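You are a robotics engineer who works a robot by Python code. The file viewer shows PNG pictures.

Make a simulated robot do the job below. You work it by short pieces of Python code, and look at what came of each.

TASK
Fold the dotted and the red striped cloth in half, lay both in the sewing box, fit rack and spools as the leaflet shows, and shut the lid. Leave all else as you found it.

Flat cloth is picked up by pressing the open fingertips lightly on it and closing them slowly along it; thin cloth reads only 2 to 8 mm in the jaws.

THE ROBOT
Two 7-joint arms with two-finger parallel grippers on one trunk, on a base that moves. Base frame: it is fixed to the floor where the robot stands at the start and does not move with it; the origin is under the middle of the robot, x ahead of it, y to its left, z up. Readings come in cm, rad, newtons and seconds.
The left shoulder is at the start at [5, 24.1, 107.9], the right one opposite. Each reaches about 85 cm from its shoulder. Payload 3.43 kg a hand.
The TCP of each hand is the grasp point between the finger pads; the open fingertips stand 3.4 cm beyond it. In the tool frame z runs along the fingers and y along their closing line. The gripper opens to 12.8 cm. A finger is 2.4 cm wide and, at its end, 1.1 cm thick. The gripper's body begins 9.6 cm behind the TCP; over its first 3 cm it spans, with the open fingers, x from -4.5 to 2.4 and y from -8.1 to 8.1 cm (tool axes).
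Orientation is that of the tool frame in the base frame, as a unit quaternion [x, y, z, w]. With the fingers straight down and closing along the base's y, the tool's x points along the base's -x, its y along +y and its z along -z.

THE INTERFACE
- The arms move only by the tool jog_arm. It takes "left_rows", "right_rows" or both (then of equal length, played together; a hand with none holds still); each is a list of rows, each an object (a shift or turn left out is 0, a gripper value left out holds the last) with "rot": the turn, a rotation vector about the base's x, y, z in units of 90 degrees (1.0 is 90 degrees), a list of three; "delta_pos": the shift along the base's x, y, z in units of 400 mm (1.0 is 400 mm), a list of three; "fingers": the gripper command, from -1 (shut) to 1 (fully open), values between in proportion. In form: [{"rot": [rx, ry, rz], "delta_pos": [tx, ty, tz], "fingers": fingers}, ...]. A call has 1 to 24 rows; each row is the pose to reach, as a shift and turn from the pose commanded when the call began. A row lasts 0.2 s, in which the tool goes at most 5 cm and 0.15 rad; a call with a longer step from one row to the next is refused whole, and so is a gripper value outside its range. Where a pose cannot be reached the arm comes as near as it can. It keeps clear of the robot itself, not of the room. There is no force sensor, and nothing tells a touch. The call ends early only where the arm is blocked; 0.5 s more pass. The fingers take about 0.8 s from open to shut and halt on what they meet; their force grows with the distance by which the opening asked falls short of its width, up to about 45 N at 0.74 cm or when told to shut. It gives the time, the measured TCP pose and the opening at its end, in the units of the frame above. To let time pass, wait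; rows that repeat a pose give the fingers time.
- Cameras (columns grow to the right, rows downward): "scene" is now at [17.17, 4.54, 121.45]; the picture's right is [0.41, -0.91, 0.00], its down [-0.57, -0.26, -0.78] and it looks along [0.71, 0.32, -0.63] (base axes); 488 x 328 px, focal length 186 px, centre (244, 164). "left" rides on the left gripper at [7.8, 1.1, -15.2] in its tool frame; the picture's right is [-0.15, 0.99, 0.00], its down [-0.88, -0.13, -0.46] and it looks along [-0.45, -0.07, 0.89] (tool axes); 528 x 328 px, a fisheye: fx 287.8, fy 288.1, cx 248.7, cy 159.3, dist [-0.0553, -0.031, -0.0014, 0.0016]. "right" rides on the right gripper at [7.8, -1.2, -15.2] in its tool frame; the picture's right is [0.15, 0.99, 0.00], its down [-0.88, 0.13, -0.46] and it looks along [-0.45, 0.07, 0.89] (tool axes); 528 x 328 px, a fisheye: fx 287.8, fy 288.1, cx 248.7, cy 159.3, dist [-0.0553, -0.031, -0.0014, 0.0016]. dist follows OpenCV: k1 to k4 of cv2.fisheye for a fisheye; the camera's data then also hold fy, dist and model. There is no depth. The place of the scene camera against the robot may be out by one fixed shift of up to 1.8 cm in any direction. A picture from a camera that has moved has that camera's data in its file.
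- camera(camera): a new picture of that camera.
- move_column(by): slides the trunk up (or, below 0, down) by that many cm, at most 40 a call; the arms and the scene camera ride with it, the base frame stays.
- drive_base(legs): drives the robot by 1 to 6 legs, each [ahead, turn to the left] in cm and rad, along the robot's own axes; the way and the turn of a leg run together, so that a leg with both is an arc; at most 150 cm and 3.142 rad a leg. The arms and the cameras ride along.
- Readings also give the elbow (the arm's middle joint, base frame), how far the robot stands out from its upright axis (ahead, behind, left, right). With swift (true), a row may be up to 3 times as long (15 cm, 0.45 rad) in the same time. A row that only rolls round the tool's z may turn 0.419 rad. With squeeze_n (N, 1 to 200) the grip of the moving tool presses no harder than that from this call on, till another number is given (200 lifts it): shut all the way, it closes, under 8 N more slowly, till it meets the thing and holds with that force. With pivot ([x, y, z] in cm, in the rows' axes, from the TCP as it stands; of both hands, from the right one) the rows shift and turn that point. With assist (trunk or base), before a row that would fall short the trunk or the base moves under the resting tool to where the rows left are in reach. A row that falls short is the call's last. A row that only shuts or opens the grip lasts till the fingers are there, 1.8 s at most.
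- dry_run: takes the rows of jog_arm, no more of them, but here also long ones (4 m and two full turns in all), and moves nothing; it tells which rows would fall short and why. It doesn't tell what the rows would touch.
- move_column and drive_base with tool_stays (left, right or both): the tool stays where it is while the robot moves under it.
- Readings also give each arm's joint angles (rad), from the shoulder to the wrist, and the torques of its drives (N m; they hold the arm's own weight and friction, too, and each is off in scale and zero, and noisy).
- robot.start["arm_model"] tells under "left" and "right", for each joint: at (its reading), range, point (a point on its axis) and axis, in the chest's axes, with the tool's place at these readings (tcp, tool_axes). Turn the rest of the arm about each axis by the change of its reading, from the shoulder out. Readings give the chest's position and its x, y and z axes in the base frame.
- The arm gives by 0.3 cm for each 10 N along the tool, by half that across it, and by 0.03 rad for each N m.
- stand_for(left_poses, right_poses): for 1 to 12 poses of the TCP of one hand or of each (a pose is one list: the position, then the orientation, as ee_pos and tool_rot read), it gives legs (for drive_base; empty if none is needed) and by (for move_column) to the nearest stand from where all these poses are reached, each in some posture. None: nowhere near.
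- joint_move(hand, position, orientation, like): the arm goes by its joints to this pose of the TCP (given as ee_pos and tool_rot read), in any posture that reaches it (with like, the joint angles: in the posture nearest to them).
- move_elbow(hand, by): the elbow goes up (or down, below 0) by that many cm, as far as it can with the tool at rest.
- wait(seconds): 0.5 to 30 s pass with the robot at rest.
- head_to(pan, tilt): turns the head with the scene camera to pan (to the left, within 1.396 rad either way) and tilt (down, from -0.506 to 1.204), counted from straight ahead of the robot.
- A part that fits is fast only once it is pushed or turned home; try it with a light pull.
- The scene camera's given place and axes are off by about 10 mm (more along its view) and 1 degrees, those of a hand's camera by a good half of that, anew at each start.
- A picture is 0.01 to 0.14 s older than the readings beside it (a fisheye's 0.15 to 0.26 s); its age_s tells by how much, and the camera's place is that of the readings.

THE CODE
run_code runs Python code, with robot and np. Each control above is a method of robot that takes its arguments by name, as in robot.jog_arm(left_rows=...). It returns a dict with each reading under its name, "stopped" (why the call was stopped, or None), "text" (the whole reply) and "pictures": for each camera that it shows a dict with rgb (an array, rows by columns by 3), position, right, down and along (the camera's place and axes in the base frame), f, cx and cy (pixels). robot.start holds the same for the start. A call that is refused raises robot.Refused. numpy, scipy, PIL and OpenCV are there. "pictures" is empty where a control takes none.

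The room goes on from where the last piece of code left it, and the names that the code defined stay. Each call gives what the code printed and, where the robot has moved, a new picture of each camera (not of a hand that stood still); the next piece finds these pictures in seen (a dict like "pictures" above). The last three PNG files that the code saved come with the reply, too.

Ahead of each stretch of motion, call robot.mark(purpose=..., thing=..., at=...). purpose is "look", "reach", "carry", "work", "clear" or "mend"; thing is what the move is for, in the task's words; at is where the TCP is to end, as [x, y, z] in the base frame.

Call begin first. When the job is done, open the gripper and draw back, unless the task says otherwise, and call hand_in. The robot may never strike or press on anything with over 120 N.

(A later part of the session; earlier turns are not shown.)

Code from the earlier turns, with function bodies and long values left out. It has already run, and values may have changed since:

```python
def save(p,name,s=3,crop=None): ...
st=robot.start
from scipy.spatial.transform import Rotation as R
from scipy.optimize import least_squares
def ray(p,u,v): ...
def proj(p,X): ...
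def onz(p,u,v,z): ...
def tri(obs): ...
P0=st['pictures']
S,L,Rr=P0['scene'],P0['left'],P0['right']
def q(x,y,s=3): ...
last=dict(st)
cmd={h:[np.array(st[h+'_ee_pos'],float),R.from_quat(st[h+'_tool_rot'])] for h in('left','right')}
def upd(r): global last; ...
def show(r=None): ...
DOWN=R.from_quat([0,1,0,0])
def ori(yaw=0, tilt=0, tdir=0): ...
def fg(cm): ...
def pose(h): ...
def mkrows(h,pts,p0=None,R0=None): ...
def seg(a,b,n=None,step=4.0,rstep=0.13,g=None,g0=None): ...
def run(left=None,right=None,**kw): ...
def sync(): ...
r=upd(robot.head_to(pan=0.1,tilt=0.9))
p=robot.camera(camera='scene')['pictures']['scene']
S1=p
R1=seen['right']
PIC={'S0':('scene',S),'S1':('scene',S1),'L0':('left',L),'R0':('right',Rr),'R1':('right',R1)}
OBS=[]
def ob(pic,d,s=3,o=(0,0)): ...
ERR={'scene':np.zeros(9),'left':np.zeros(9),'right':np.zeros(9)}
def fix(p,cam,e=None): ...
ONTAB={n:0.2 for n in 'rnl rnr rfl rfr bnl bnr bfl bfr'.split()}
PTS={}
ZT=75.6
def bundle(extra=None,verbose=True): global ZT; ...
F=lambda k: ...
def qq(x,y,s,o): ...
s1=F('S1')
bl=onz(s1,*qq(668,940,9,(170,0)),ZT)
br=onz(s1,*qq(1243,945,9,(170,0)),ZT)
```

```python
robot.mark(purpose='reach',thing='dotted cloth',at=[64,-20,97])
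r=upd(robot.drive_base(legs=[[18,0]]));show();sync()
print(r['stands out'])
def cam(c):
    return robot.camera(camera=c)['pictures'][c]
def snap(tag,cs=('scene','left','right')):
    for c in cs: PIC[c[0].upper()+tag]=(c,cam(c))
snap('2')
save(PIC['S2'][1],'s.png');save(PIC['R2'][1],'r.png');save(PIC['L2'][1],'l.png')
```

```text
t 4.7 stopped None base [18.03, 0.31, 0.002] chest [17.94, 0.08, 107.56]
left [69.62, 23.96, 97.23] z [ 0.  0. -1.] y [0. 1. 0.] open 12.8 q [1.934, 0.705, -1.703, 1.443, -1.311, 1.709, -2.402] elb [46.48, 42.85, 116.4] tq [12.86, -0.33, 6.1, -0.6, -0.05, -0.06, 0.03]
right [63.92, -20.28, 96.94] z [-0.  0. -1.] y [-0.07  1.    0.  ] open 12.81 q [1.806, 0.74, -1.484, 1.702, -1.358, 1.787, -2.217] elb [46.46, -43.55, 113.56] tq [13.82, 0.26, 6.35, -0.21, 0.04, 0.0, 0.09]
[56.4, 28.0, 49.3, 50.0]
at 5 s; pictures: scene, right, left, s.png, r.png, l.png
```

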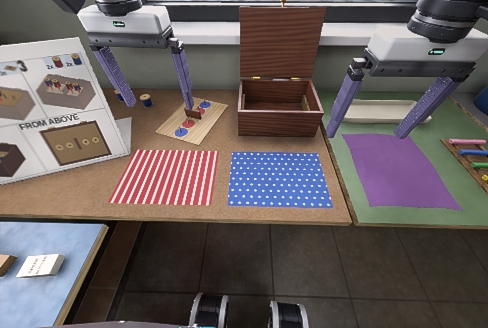

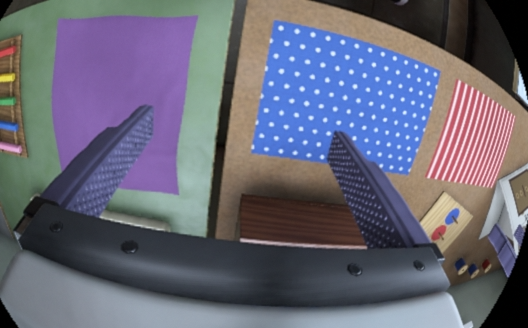

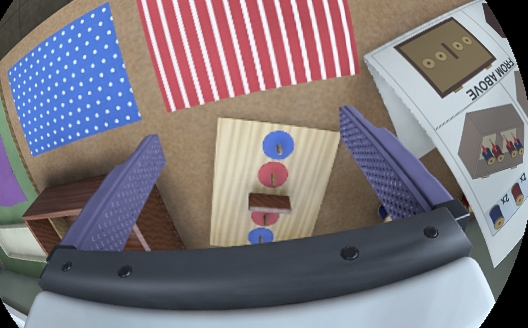

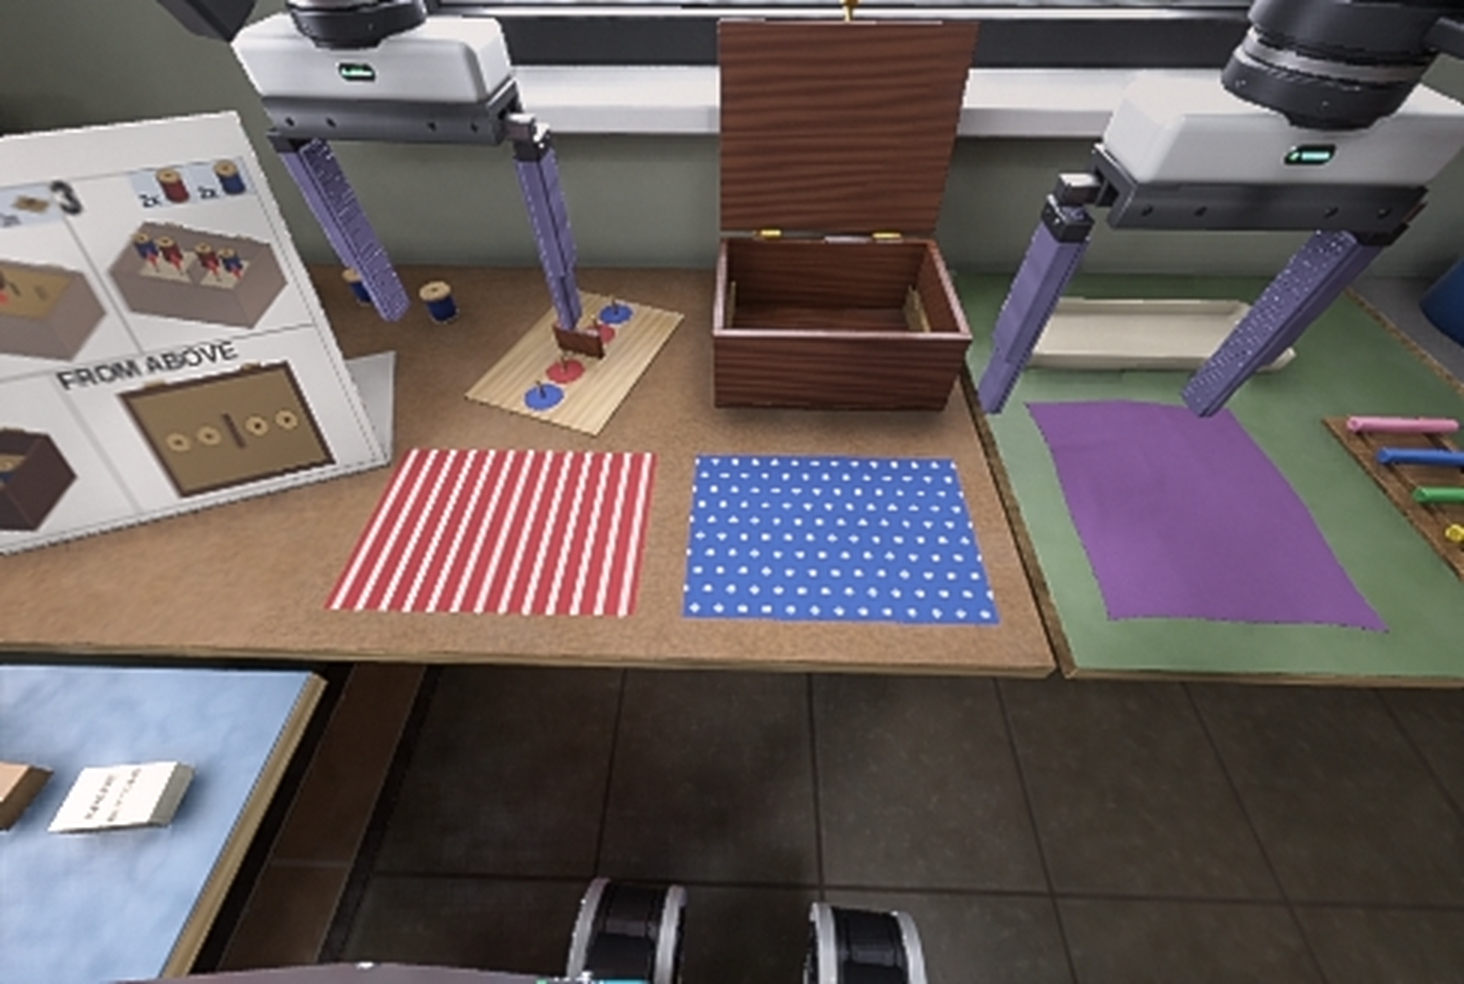

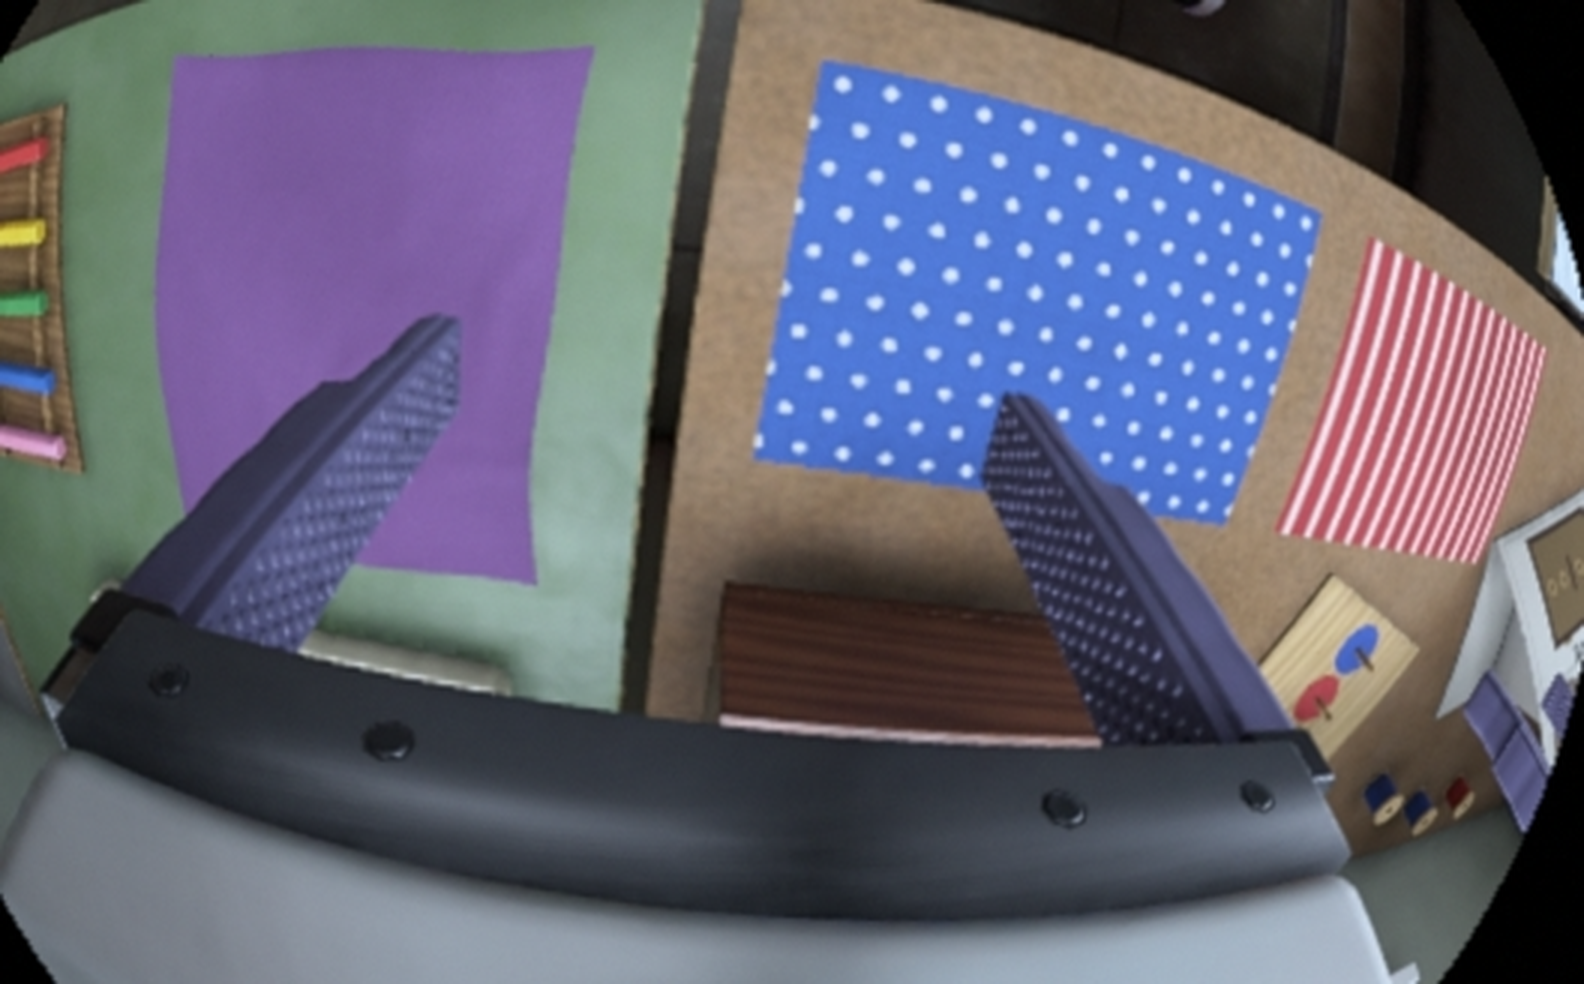

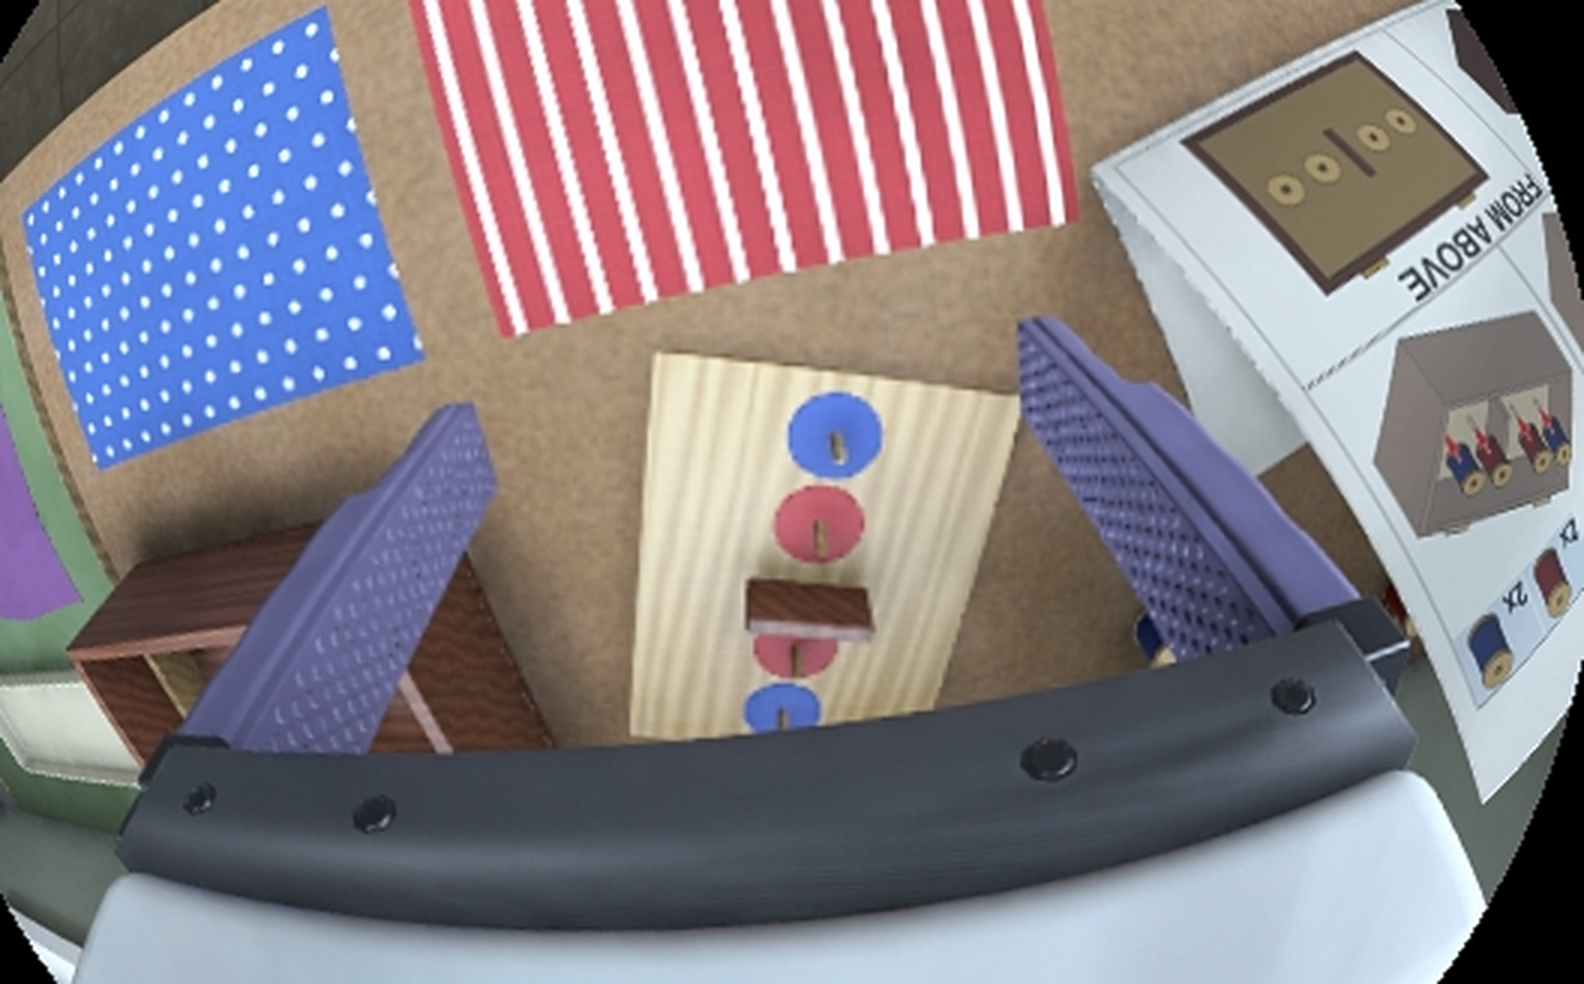

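```python
OBS[:]=[o for o in OBS if not(o[1]=='k3')]
ob('S2',dict(rnl=(325,608),rnr=(634,616),rfl=(412,449),rfr=(656,453),bnl=(682,616),bnr=(999,624),bfl=(696,455),bfr=(954,459),k1=(465,397),k2=(595,434),k4=(684,315),
  xbl=(714,407),xbr=(946,410),xtl=(712,336),xtr=(971,340),sp1=(436,291),lf0=(389,464),lf1=(237,111),lf2=(396,351),pb1=(543,397),pr1=(565,372),pb2=(615,315)))
ob('R2',dict(rnl=(1547,349),rnr=(1372,238),rfl=(1480,564),rfr=(1277,531),bnl=(1322,214),bnr=(822,59),bfl=(1226,526),bfr=(753,460),k1=(1419,649),k2=(1334,574),
  xbr=(724,582),xtr=(720,716),sp1=(1387,808),sp2=(1424,819),sp3=(1464,806),lf2=(1436,718),pb1=(1357,650),pr1=(1318,698)))
ob('L2',dict(rfl=(1080,220),rfr=(503,339),bnl=(327,5),bnr=(22,213),bfl=(426,359),bfr=(98,471),k2=(655,352),k4=(630,735),xtr=(67,650),xbr=(137,566),lf0=(1091,167),lf1=(1483,803),pb1=(835,435),pr1=(819,523),pb2=(783,710)))
ob('S1',dict(xbl=(668,940),xbr=(1243,945),xtl=(663,724),xtr=(1307,730),pr1=(279,856),pb2=(398,729)),9,(170,0))
ob('S1',dict(sp1=(1466,526),sp2=(1263,487),lf2=(1367,677),lf0=(1385,915)),9,(0,15))
ob('S0',dict(sp1=(1109,437),pb2=(1450,540),pr1=(1345,626),lf2=(1008,535),lf0=(980,718)),8,(95,65))
PTS.clear();bundle()
```

```text
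ZT 76.75104790217887 rms px 0.3288398464230979
scene [-0.45 -0.19 -1.31] [-0.53  0.01  0.45] [-0.19 -0.64 -0.14]
left [-0.09  0.04 -0.06] [ 0.1  -0.77  0.13] [0. 0. 0.]
right [-0.09 -0.07 -0.05] [-0.63  0.14 -0.06] [ 0.  0. -0.]
bfl [71.45  8.22 76.96]
bfr [ 73.22 -17.94  76.96]
bnl [53.52  6.96 76.93]
bnr [ 55.18 -19.12  76.94]
k1 [77.44 35.05 77.32]
k2 [72.88 18.97 77.41]
k4 [94.76 12.87 77.32]
lf0 [67.01 38.72 77.53]
lf1 [ 79.33  43.28 104.2 ]
lf2 [84.53 46.7  77.22]
pb1 [78.03 26.19 77.43]
pb2 [93.84 21.73 77.45]
pr1 [82.4  24.93 77.45]
rfl [69.49 38.22 76.96]
rfr [71.22 12.3  76.97]
rnl [51.47 37.05 76.94]
rnr [53.22 11.01 76.96]
sp1 [92.51 43.68 80.46]
sp2 [95.3  55.05 80.61]
xbl [79.02  7.12 76.5 ]
xbr [ 80.05 -17.88  77.06]
xtl [78.07  7.   86.74]
xtr [ 80.15 -17.84  86.46]
bad [('S2', 'rfl', array([-1.4,  0.1]))]
at 5 s; pictures: none, as the robot has not moved
```

```python
def toolpts(h,r,pts):
    p,Rt=np.array(r[h+'_ee_pos']),R.from_quat(r[h+'_tool_rot'])
    return p+Rt.apply(pts)
tips=[(1.2,-6.4,3.4),(-1.2,-6.4,3.4),(1.2,6.4,3.4),(-1.2,6.4,3.4)]
print(proj(F('R2'),toolpts('right',last,tips))*3+1)
print(proj(F('L2'),toolpts('left',last,tips))*3+1)
bR=(PTS['bnr']+PTS['bfr'])/2;bL=(PTS['bnl']+PTS['bfl'])/2
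ub=(bL-bR);ub[2]=0;ub/=np.linalg.norm(ub);yawb=np.degrees(np.arctan2(-ub[0],ub[1]));print(ub,yawb)
g=bR+ub*3.4;g[2]=83
robot.mark(purpose='reach',thing='dotted cloth',at=g.tolist())
run(right=seg(cmd['right'],(g,ori(yawb)),step=3,g=5,g0=12.8));show();print(g)
snap('3',('scene','right'));save(PIC['R3'][1],'r.png')
```

```text
[[ 483.47  328.16]
 [ 480.63  421.53]
 [1017.89  403.06]
 [ 992.3   489.7 ]]
[[ 489.47  405.02]
 [ 514.68  491.8 ]
 [1020.88  329.54]
 [1024.12  422.74]]
[-0.07  1.    0.  ] 3.75255838647463
t 6.2 stopped None base [18.12, -0.01, 0.001] chest [17.98, 0.08, 107.56]
left [69.66, 23.97, 97.26] z [ 0.  0. -1.] y [0. 1. 0.] open 12.8 q [1.934, 0.705, -1.703, 1.443, -1.311, 1.709, -2.402] elb [46.48, 42.85, 116.4] tq [12.78, -0.84, 6.22, -0.89, 0.02, -0.09, 0.16]
right [64.04, -15.11, 82.84] z [ 0. -0. -1.] y [-0.07  1.   -0.  ] open 4.93 q [1.562, 0.639, -1.597, 1.754, -1.587, 1.541, -2.093] elb [48.82, -41.12, 107.38] tq [14.64, 1.06, 6.65, 1.1, 0.0, -0.11, 0.09]
[ 63.98 -15.14  83.  ]
at 6 s; pictures: scene, right, r.png
```

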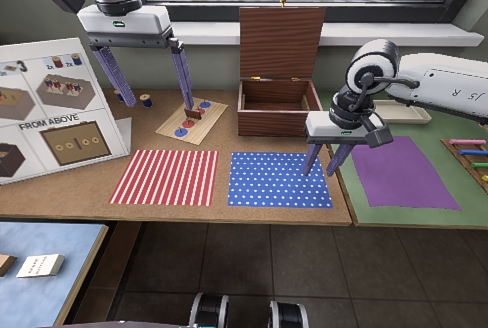

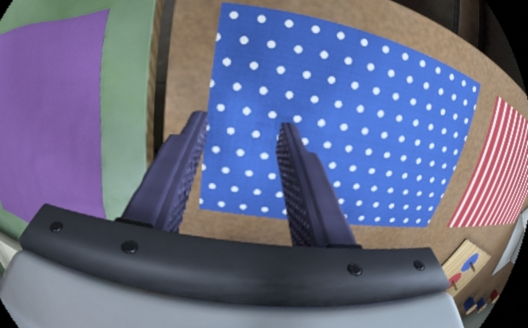

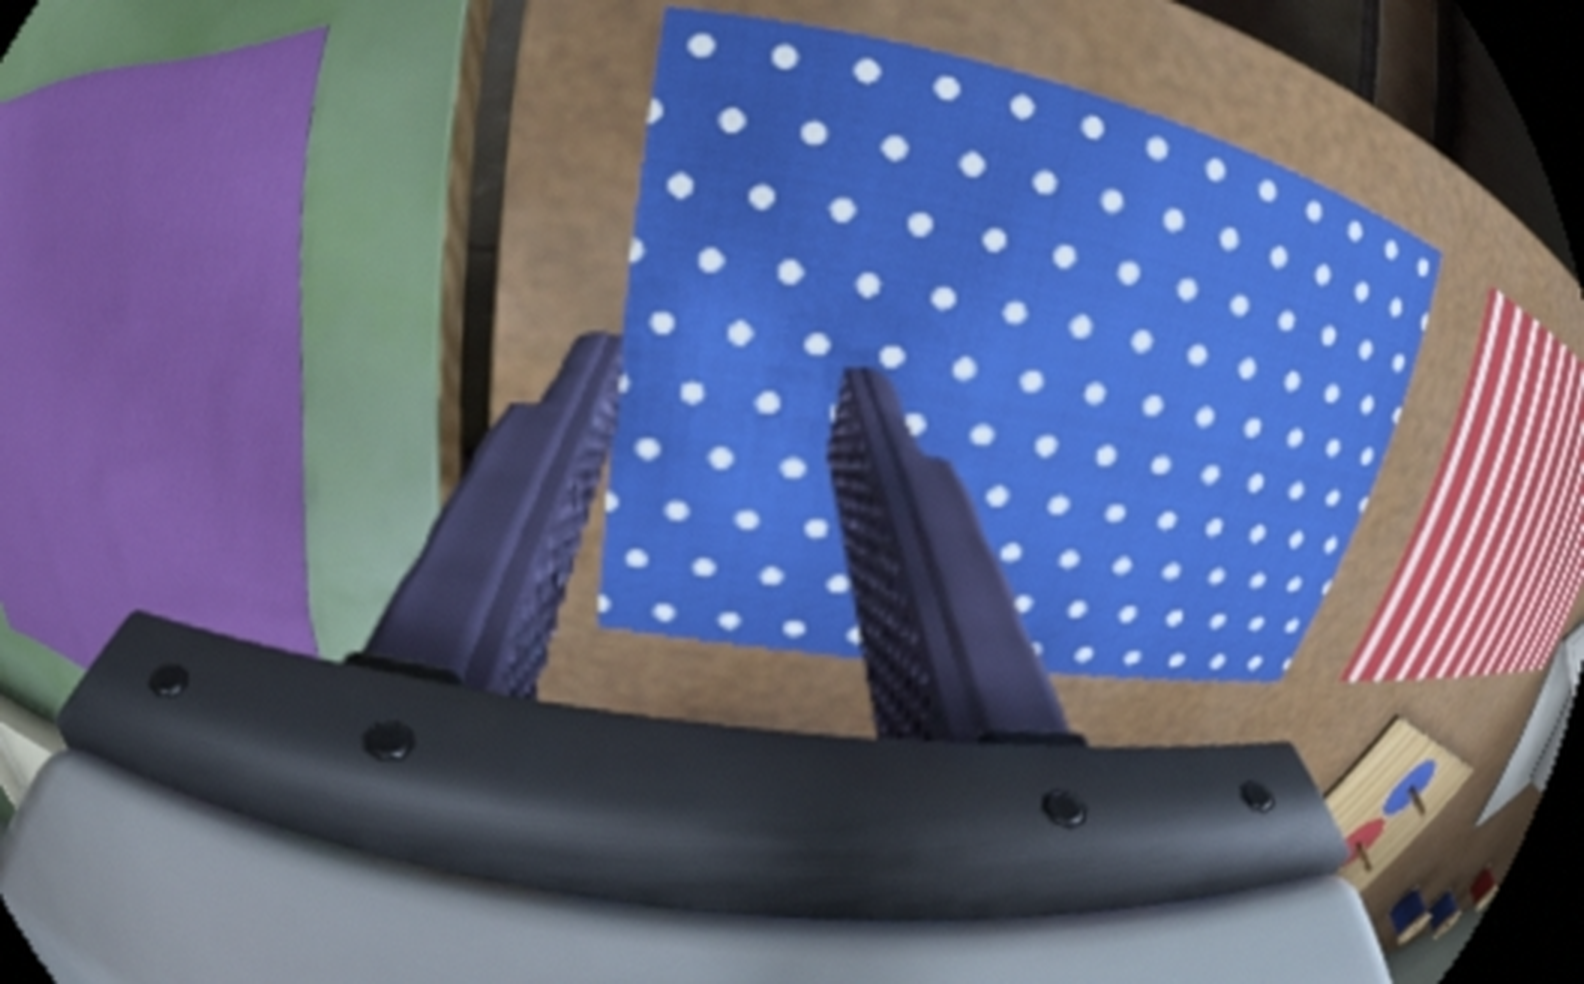

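```python
ob('R3',dict(bnl=(1443,253),bnr=(666,7),bfl=(1281,681),bfr=(598,626),rnr=(1493,286),rfr=(1341,681),k2=(1398,716),k1=(1473,769),pb1=(1409,788)))
# hand-camera nominal in tool frame
def camtool(h,p,r):
    P,Rt=np.array(r[h+'_ee_pos']),R.from_quat(r[h+'_tool_rot']).inv()
    o=dict(p);o['position']=Rt.apply(p['position']-P)
    for k in('right','down','along'):o[k]=Rt.apply(p[k])
    return o
CT={h:camtool(h,P0[h],st) for h in('left','right')}
print({h:[CT[h][k] for k in('position','right','down','along')] for h in CT})
save(PIC['R2'][1],'a.png',8,(125,90,365,175))
save(PIC['L2'][1],'b.png',8,(125,90,365,175))
save(PIC['R3'][1],'c.png',8,(170,95,320,175))
```

```text
{'left': [array([  7.75,   1.06, -15.26]), array([-0.15,  0.99,  0.  ]), array([-0.88, -0.13, -0.45]), array([-0.45, -0.07,  0.89])], 'right': [array([  7.64,  -1.36, -15.19]), array([ 0.15,  0.99, -0.  ]), array([-0.88,  0.13, -0.45]), array([-0.45,  0.07,  0.89])]}
at 6 s; pictures: a.png, b.png, c.png
```

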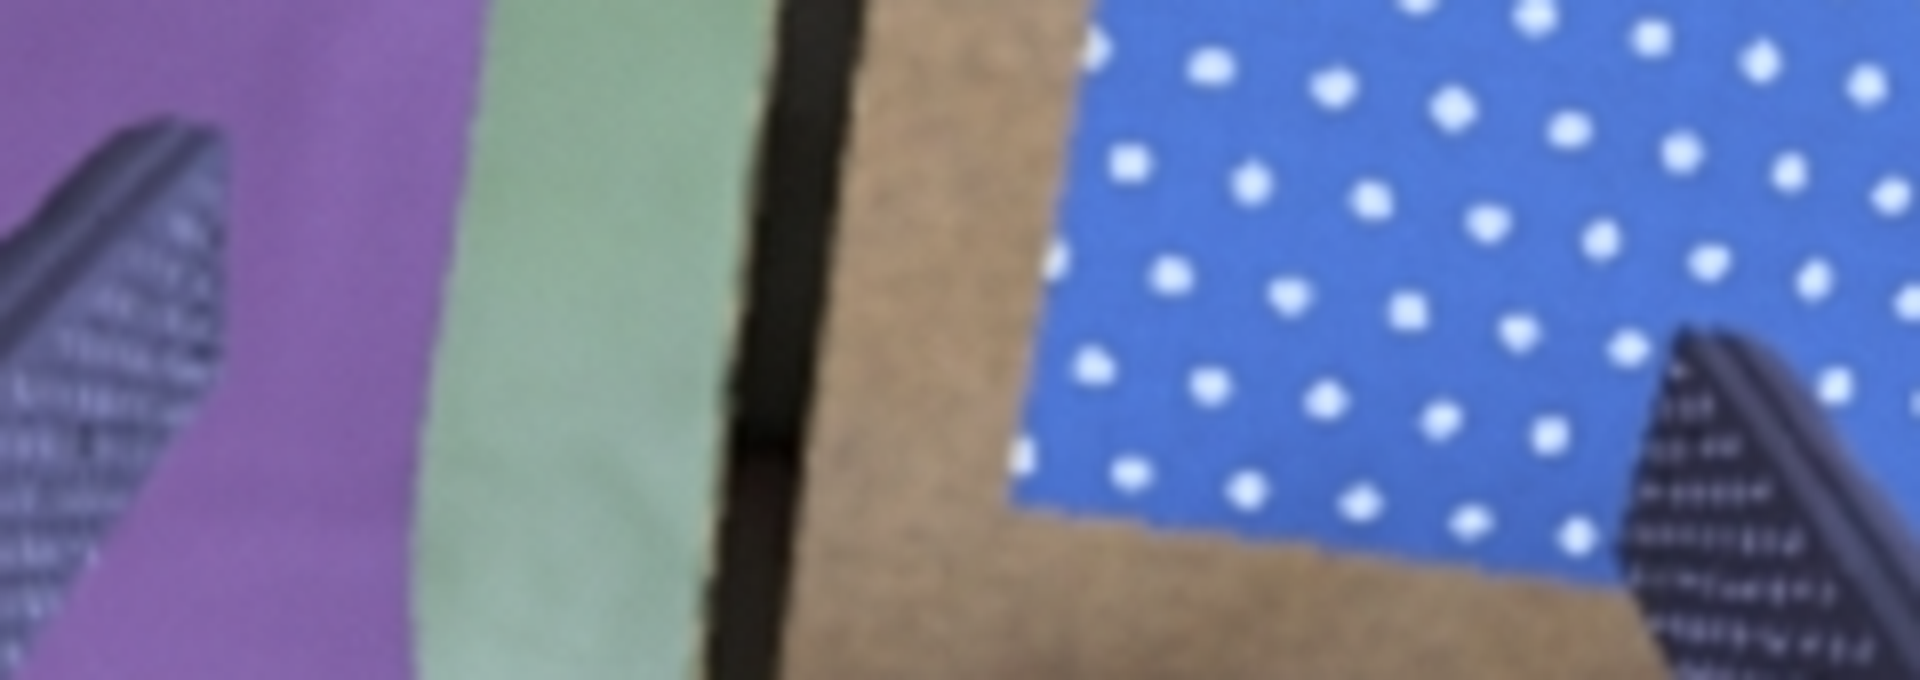

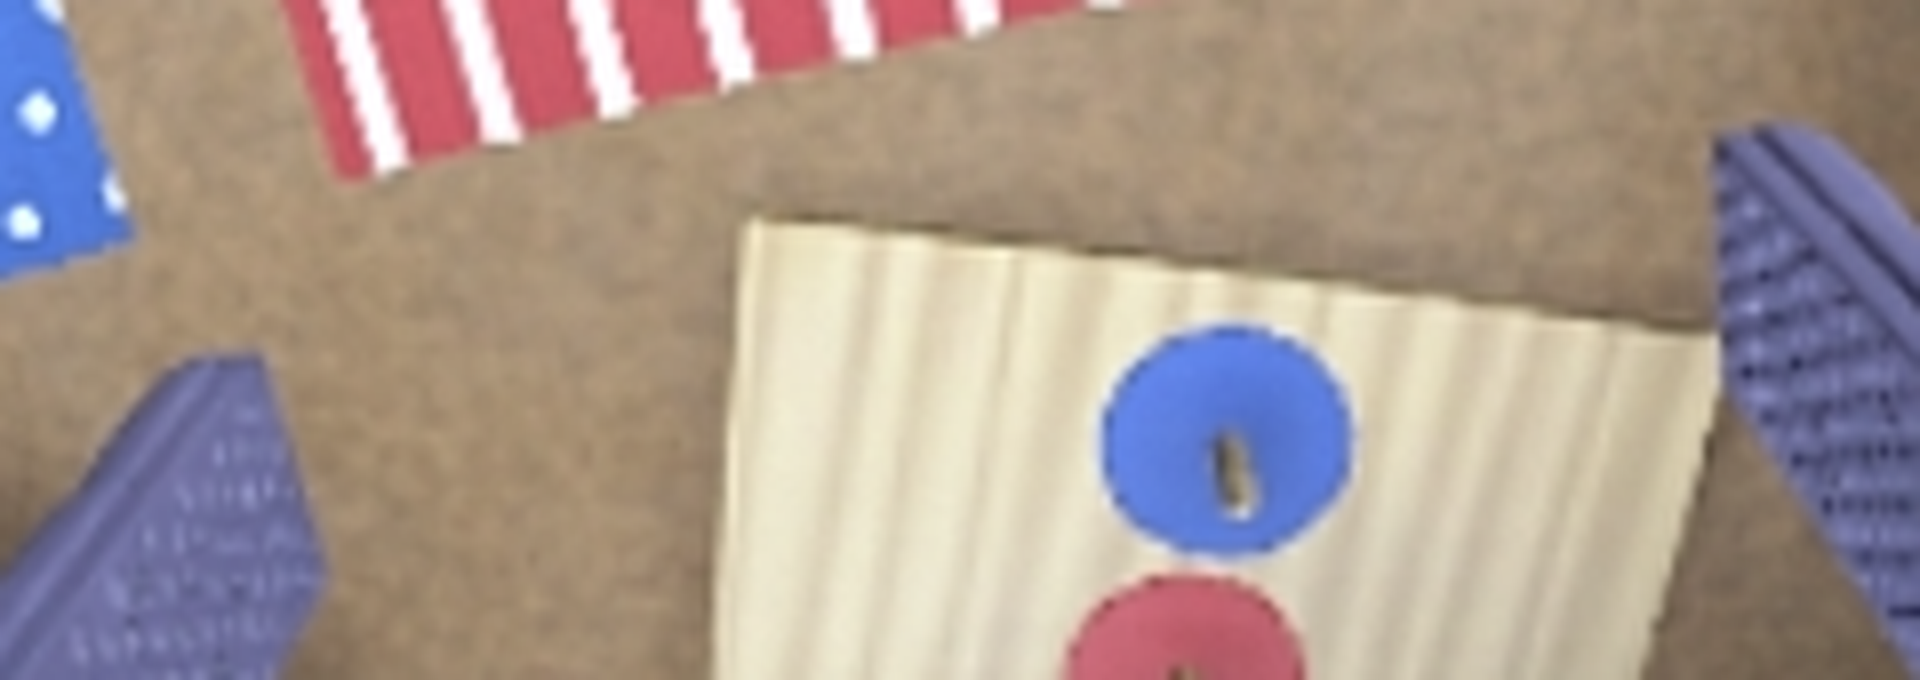

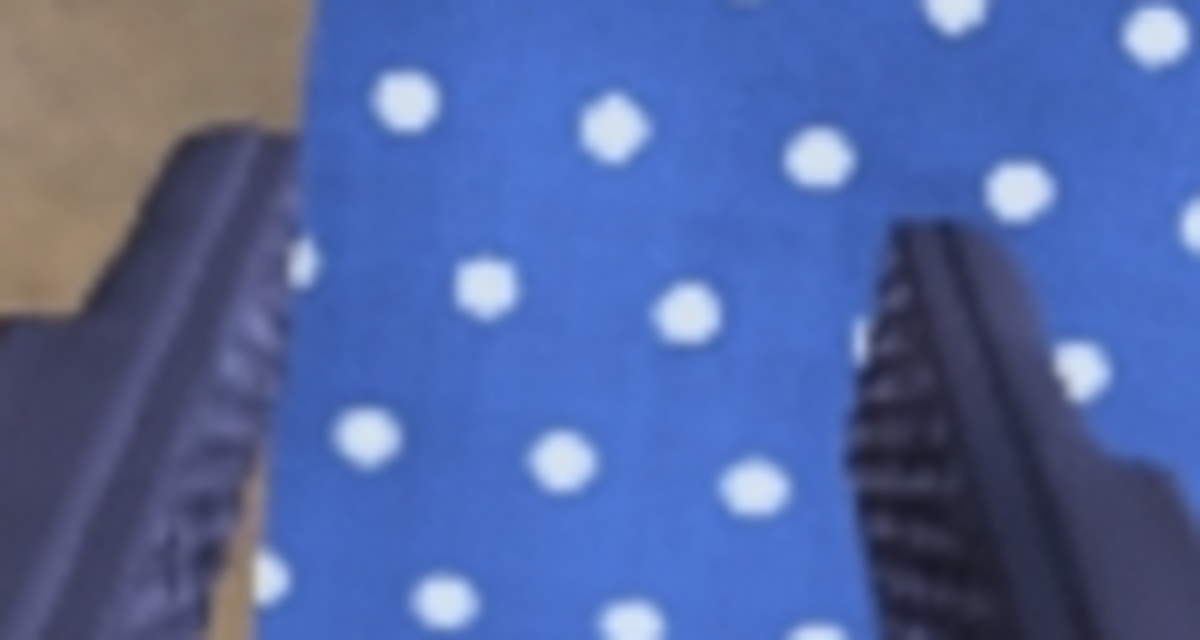

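```python
CT['right']['position']=np.array([7.8,-1.2,-15.2]);CT['left']['position']=np.array([7.8,1.1,-15.2])
TIP=[]
for h,op,o,pp in [('right',12.8,(125,90),[(228,128),(222,385),(1678,328),(1617,555)]),('left',12.8,(125,90),[(262,352),(330,585),(1712,135),(1722,385)]),('right',4.95,(170,95),[(303,135),(275,400),(893,220),(846,460)])]:
    for (x,y),t in zip(pp,[(1.2,-op/2,3.4),(-1.2,-op/2,3.4),(1.2,op/2,3.4),(-1.2,op/2,3.4)]):
        TIP.append((h,np.array(t),np.array(qq(x,y,8,o))))
EX=[]
def extra(E,zt,X):
    r=[]
    for h,t,uv in TIP: r+=list((proj(fix(CT[h],h,E[h]),t)-uv)/0.8)
    for f in EX: r+=list(f(E,zt,X))
    return r
bundle(extra)
print(np.array(extra(ERR,ZT,PTS))*.8)
```

```text
ZT 76.45441315261215 rms px 0.34199416991916104
scene [-0.52  0.02 -1.19] [-0.47  0.03  0.51] [ 0.41 -0.22 -0.36]
left [0.3  0.27 0.45] [ 0.08 -0.68  0.26] [-0. -0.  0.]
right [0.45 0.12 0.54] [-0.79 -0.02  0.04] [0. 0. 0.]
bfl [71.91  8.66 76.67]
bfr [ 73.62 -17.44  76.66]
bnl [53.98  7.42 76.63]
bnr [ 55.63 -18.59  76.62]
k1 [77.85 35.37 77.13]
k2 [73.36 19.36 77.07]
k4 [95.17 13.27 77.04]
lf0 [67.54 39.12 77.2 ]
lf1 [ 80.4   44.18 103.64]
lf2 [85.11 47.11 76.86]
pb1 [78.53 26.56 77.17]
pb2 [94.28 22.11 77.17]
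pr1 [82.88 25.31 77.15]
rfl [70.01 38.59 76.66]
rfr [71.67 12.72 76.68]
rnl [52.   37.43 76.64]
rnr [53.68 11.46 76.67]
sp1 [93.06 44.07 80.12]
sp2 [95.89 55.45 80.25]
xbl [79.5   7.56 76.17]
xbr [ 80.44 -17.38  76.74]
xtl [78.51  7.43 86.41]
xtr [ 80.51 -17.32  86.14]
bad [('L0', 'bfl', array([1.2, 0.6])), ('S2', 'rfl', array([-1.4,  0. ]))]
[-0.4  -0.03 -0.23 -0.48  0.55 -0.24 -0.31  1.18  0.08 -0.53  0.35 -0.16 -0.37  0.15 -0.33  0.8   0.73  0.18  1.14 -0.7  -0.06 -0.48 -0.65  0.95]
at 6 s; pictures: none, as the robot has not moved
```

```python
bR=(PTS['bnr']+PTS['bfr'])/2;bL=(PTS['bnl']+PTS['bfl'])/2
g=bR+ub*3.3;g[2]=79.85
robot.mark(purpose='reach',thing='dotted cloth',at=g.tolist())
Ob=ori(yawb)
run(right=seg(cmd['right'],(g+[0,0,0.8],Ob),n=2,g=5)+seg((g+[0,0,0.8],Ob),(g,Ob),n=2,g=5));show();print(g)
def avg(h,n=5):
    a=[robot.camera(camera='scene') for _ in range(n)]
    if h+'_ee_pos' not in a[0]: return a[0].keys()
    return np.mean([x[h+'_ee_pos'] for x in a],0),np.mean([x[h+'_joint torques'] for x in a],0)
print(avg('right'))
```

```text
t 7.1 stopped None base [18.11, -0.02, 0.001] chest [17.89, 0.0, 107.87]
left [69.38, 24.04, 97.31] z [ 0.  0. -1.] y [0. 1. 0.] open 12.8 q [1.93, 0.707, -1.705, 1.447, -1.312, 1.705, -2.4] elb [46.54, 42.51, 116.27] tq [12.24, -0.33, 5.59, -0.59, -0.05, -0.16, 0.13]
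right [64.47, -14.71, 80.48] z [ 0.  0. -1.] y [-0.07  1.   -0.  ] open 4.93 q [1.527, 0.618, -1.634, 1.723, -1.621, 1.489, -2.101] elb [49.38, -40.36, 106.13] tq [7.85, 0.23, 3.04, 0.77, -0.31, -0.94, 0.11]
[ 64.41 -14.72  79.85]
dict_keys(['stopped', 'text', 'taken', 'pictures'])
at 7 s; pictures: scene, right
```

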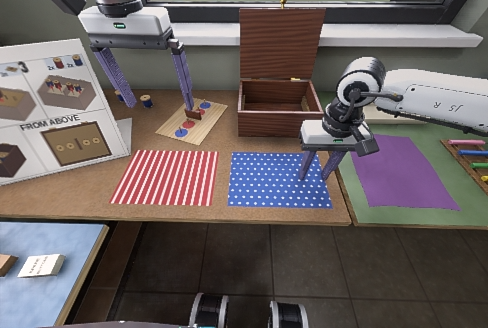

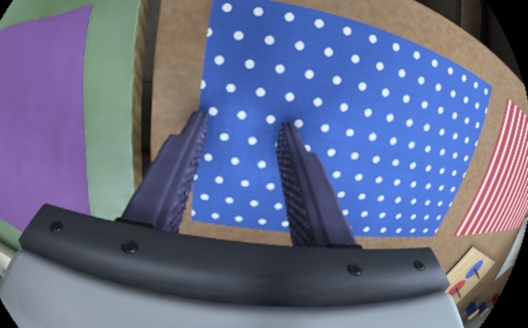

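```python
g[2]=80.3
robot.mark(purpose='work',thing='dotted cloth',at=g.tolist())
run(right=[(g,Ob,5)]+[(g,Ob,w) for w in np.arange(4.5,-0.1,-0.5)]);show()
snap('4',('scene','right'));save(PIC['R4'][1],'r.png');save(PIC['S4'][1],'s.png',8,(215,120,355,220))
```

```text
t 10.4 stopped None base [18.12, -0.01, 0.001] chest [18.13, 0.01, 107.78]
left [69.52, 24.1, 97.33] z [ 0.  0. -1.] y [0. 1. 0.] open 12.8 q [1.932, 0.705, -1.703, 1.445, -1.312, 1.707, -2.4] elb [46.54, 42.51, 116.27] tq [12.84, -0.78, 5.78, -0.72, 0.01, -0.08, 0.02]
right [64.51, -14.58, 80.56] z [ 0.    0.01 -1.  ] y [-0.06  1.    0.01] open 0.19 q [1.527, 0.62, -1.63, 1.721, -1.616, 1.487, -2.103] elb [49.44, -40.91, 106.79] tq [11.62, 0.71, 4.67, 0.92, -0.12, 0.02, 0.09]
at 10 s; pictures: scene, right, r.png, s.png
```

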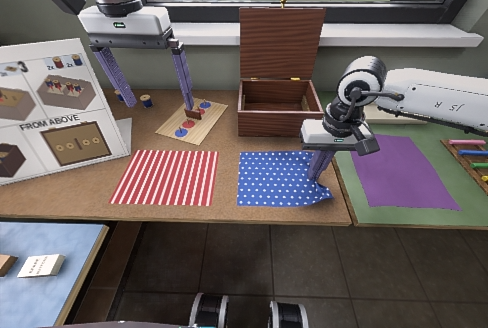

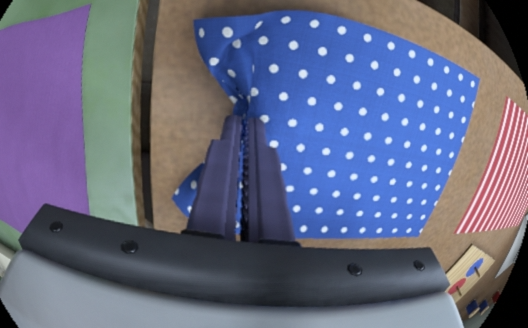

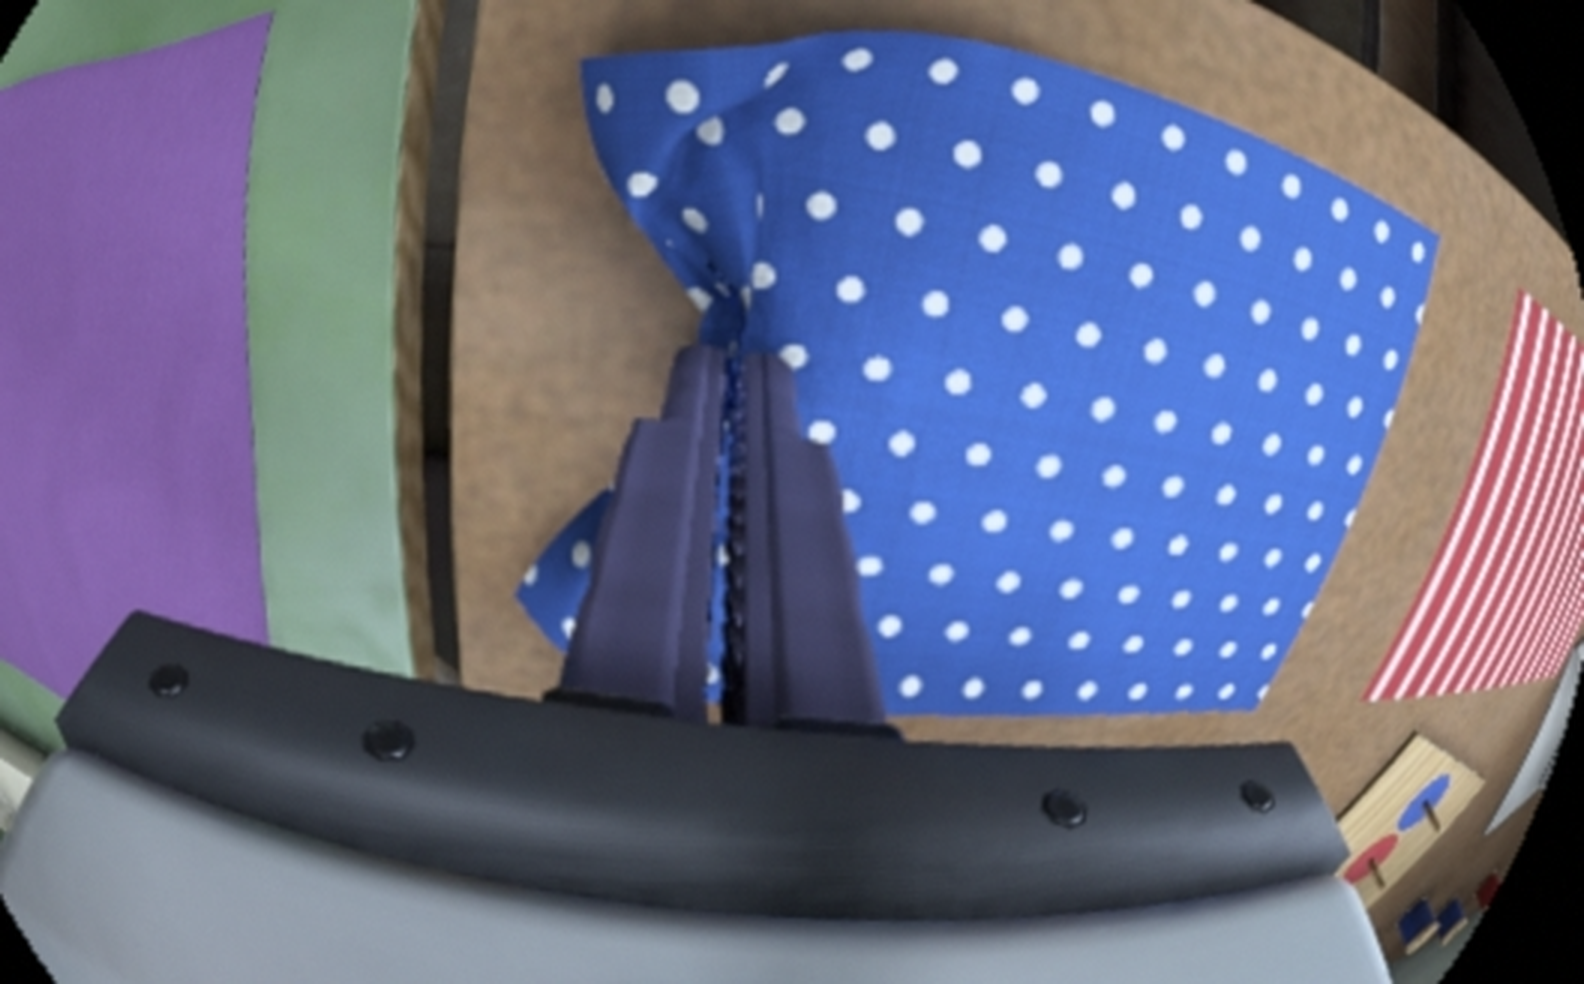

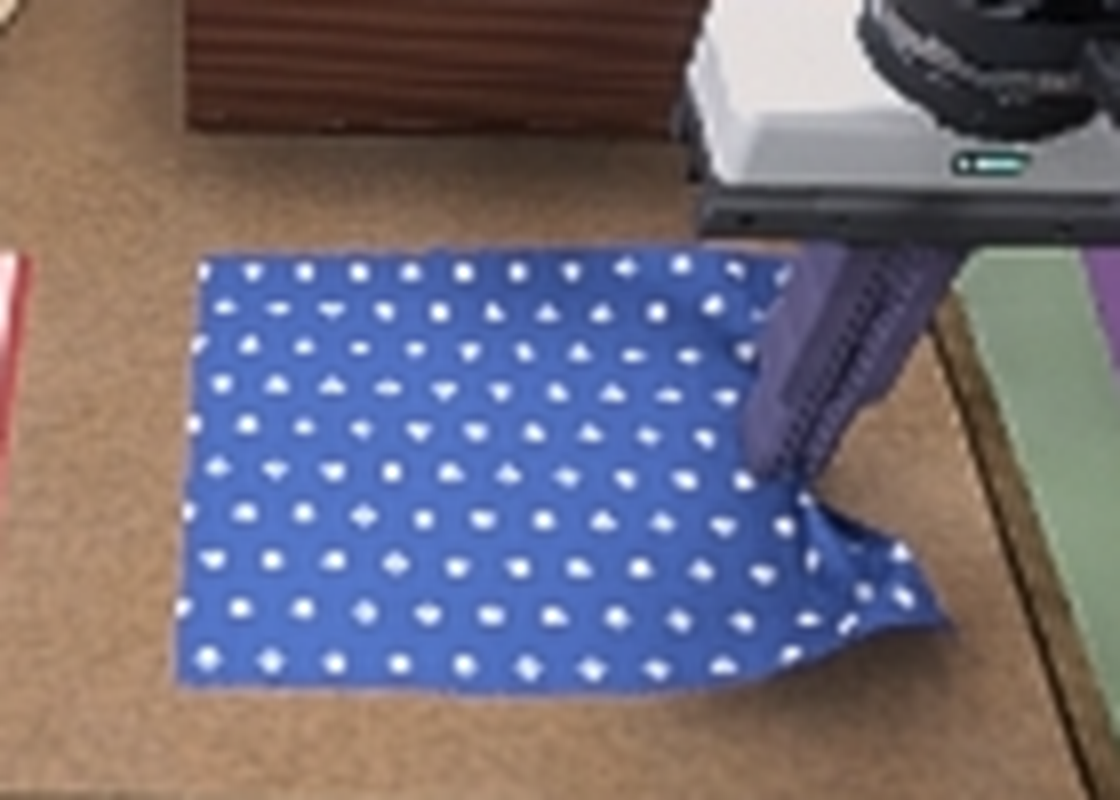

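```python
def cp(k): return F(k)
e1=onz(F('R4'),*q(1440,236),76.65);e2=onz(F('R4'),*q(1256,709),76.65);print(e1,e2)
def tipto(tip,O): return np.array(tip,float)-O.apply([0,0,3.4])
tip0=np.array([g[0],g[1],77.1])
def foldpose(s,h,tilt,tip0=tip0,u=ub,yaw=yawb):
    O=ori(yaw,tilt,yaw-90)   # fingers lean back toward -u
    return tipto(tip0+u*s+[0,0,h],O),O
path=[(0.1,1.2,0),(0.5,3,3),(1.3,4.8,7),(2.6,6.4,11),(4.2,7.6,15),(6,8.4,19),(8,8.7,23)]
robot.mark(purpose='work',thing='dotted cloth',at=foldpose(*path[-1])[0].tolist())
run(right=[(*foldpose(*p),0) for p in path]);show()
snap('5',('scene','right'));save(PIC['R5'][1],'r.png');save(PIC['S5'][1],'s.png',8,(205,110,355,220))
```

```text
[54.39  5.13 76.65] [72.33  6.22 76.65]
t 12.3 stopped None base [18.12, -0.01, 0.001] chest [18.02, 0.08, 107.83]
left [69.63, 23.92, 97.23] z [ 0.  0. -1.] y [0. 1. 0.] open 12.8 q [1.932, 0.705, -1.705, 1.445, -1.312, 1.705, -2.4] elb [46.54, 42.51, 116.27] tq [12.84, -0.34, 5.71, -0.38, 0.03, -0.07, 0.09]
right [63.91, -5.41, 88.84] z [ 0.02 -0.38 -0.92] y [-0.06  0.92 -0.38] open 0.19 q [1.806, 0.066, -1.787, 1.401, -1.431, 1.794, -1.92] elb [53.29, -24.2, 114.61] tq [15.56, 2.23, 5.98, -0.35, -0.11, 0.38, 0.11]
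at 13 s; pictures: scene, right, r.png, s.png
```

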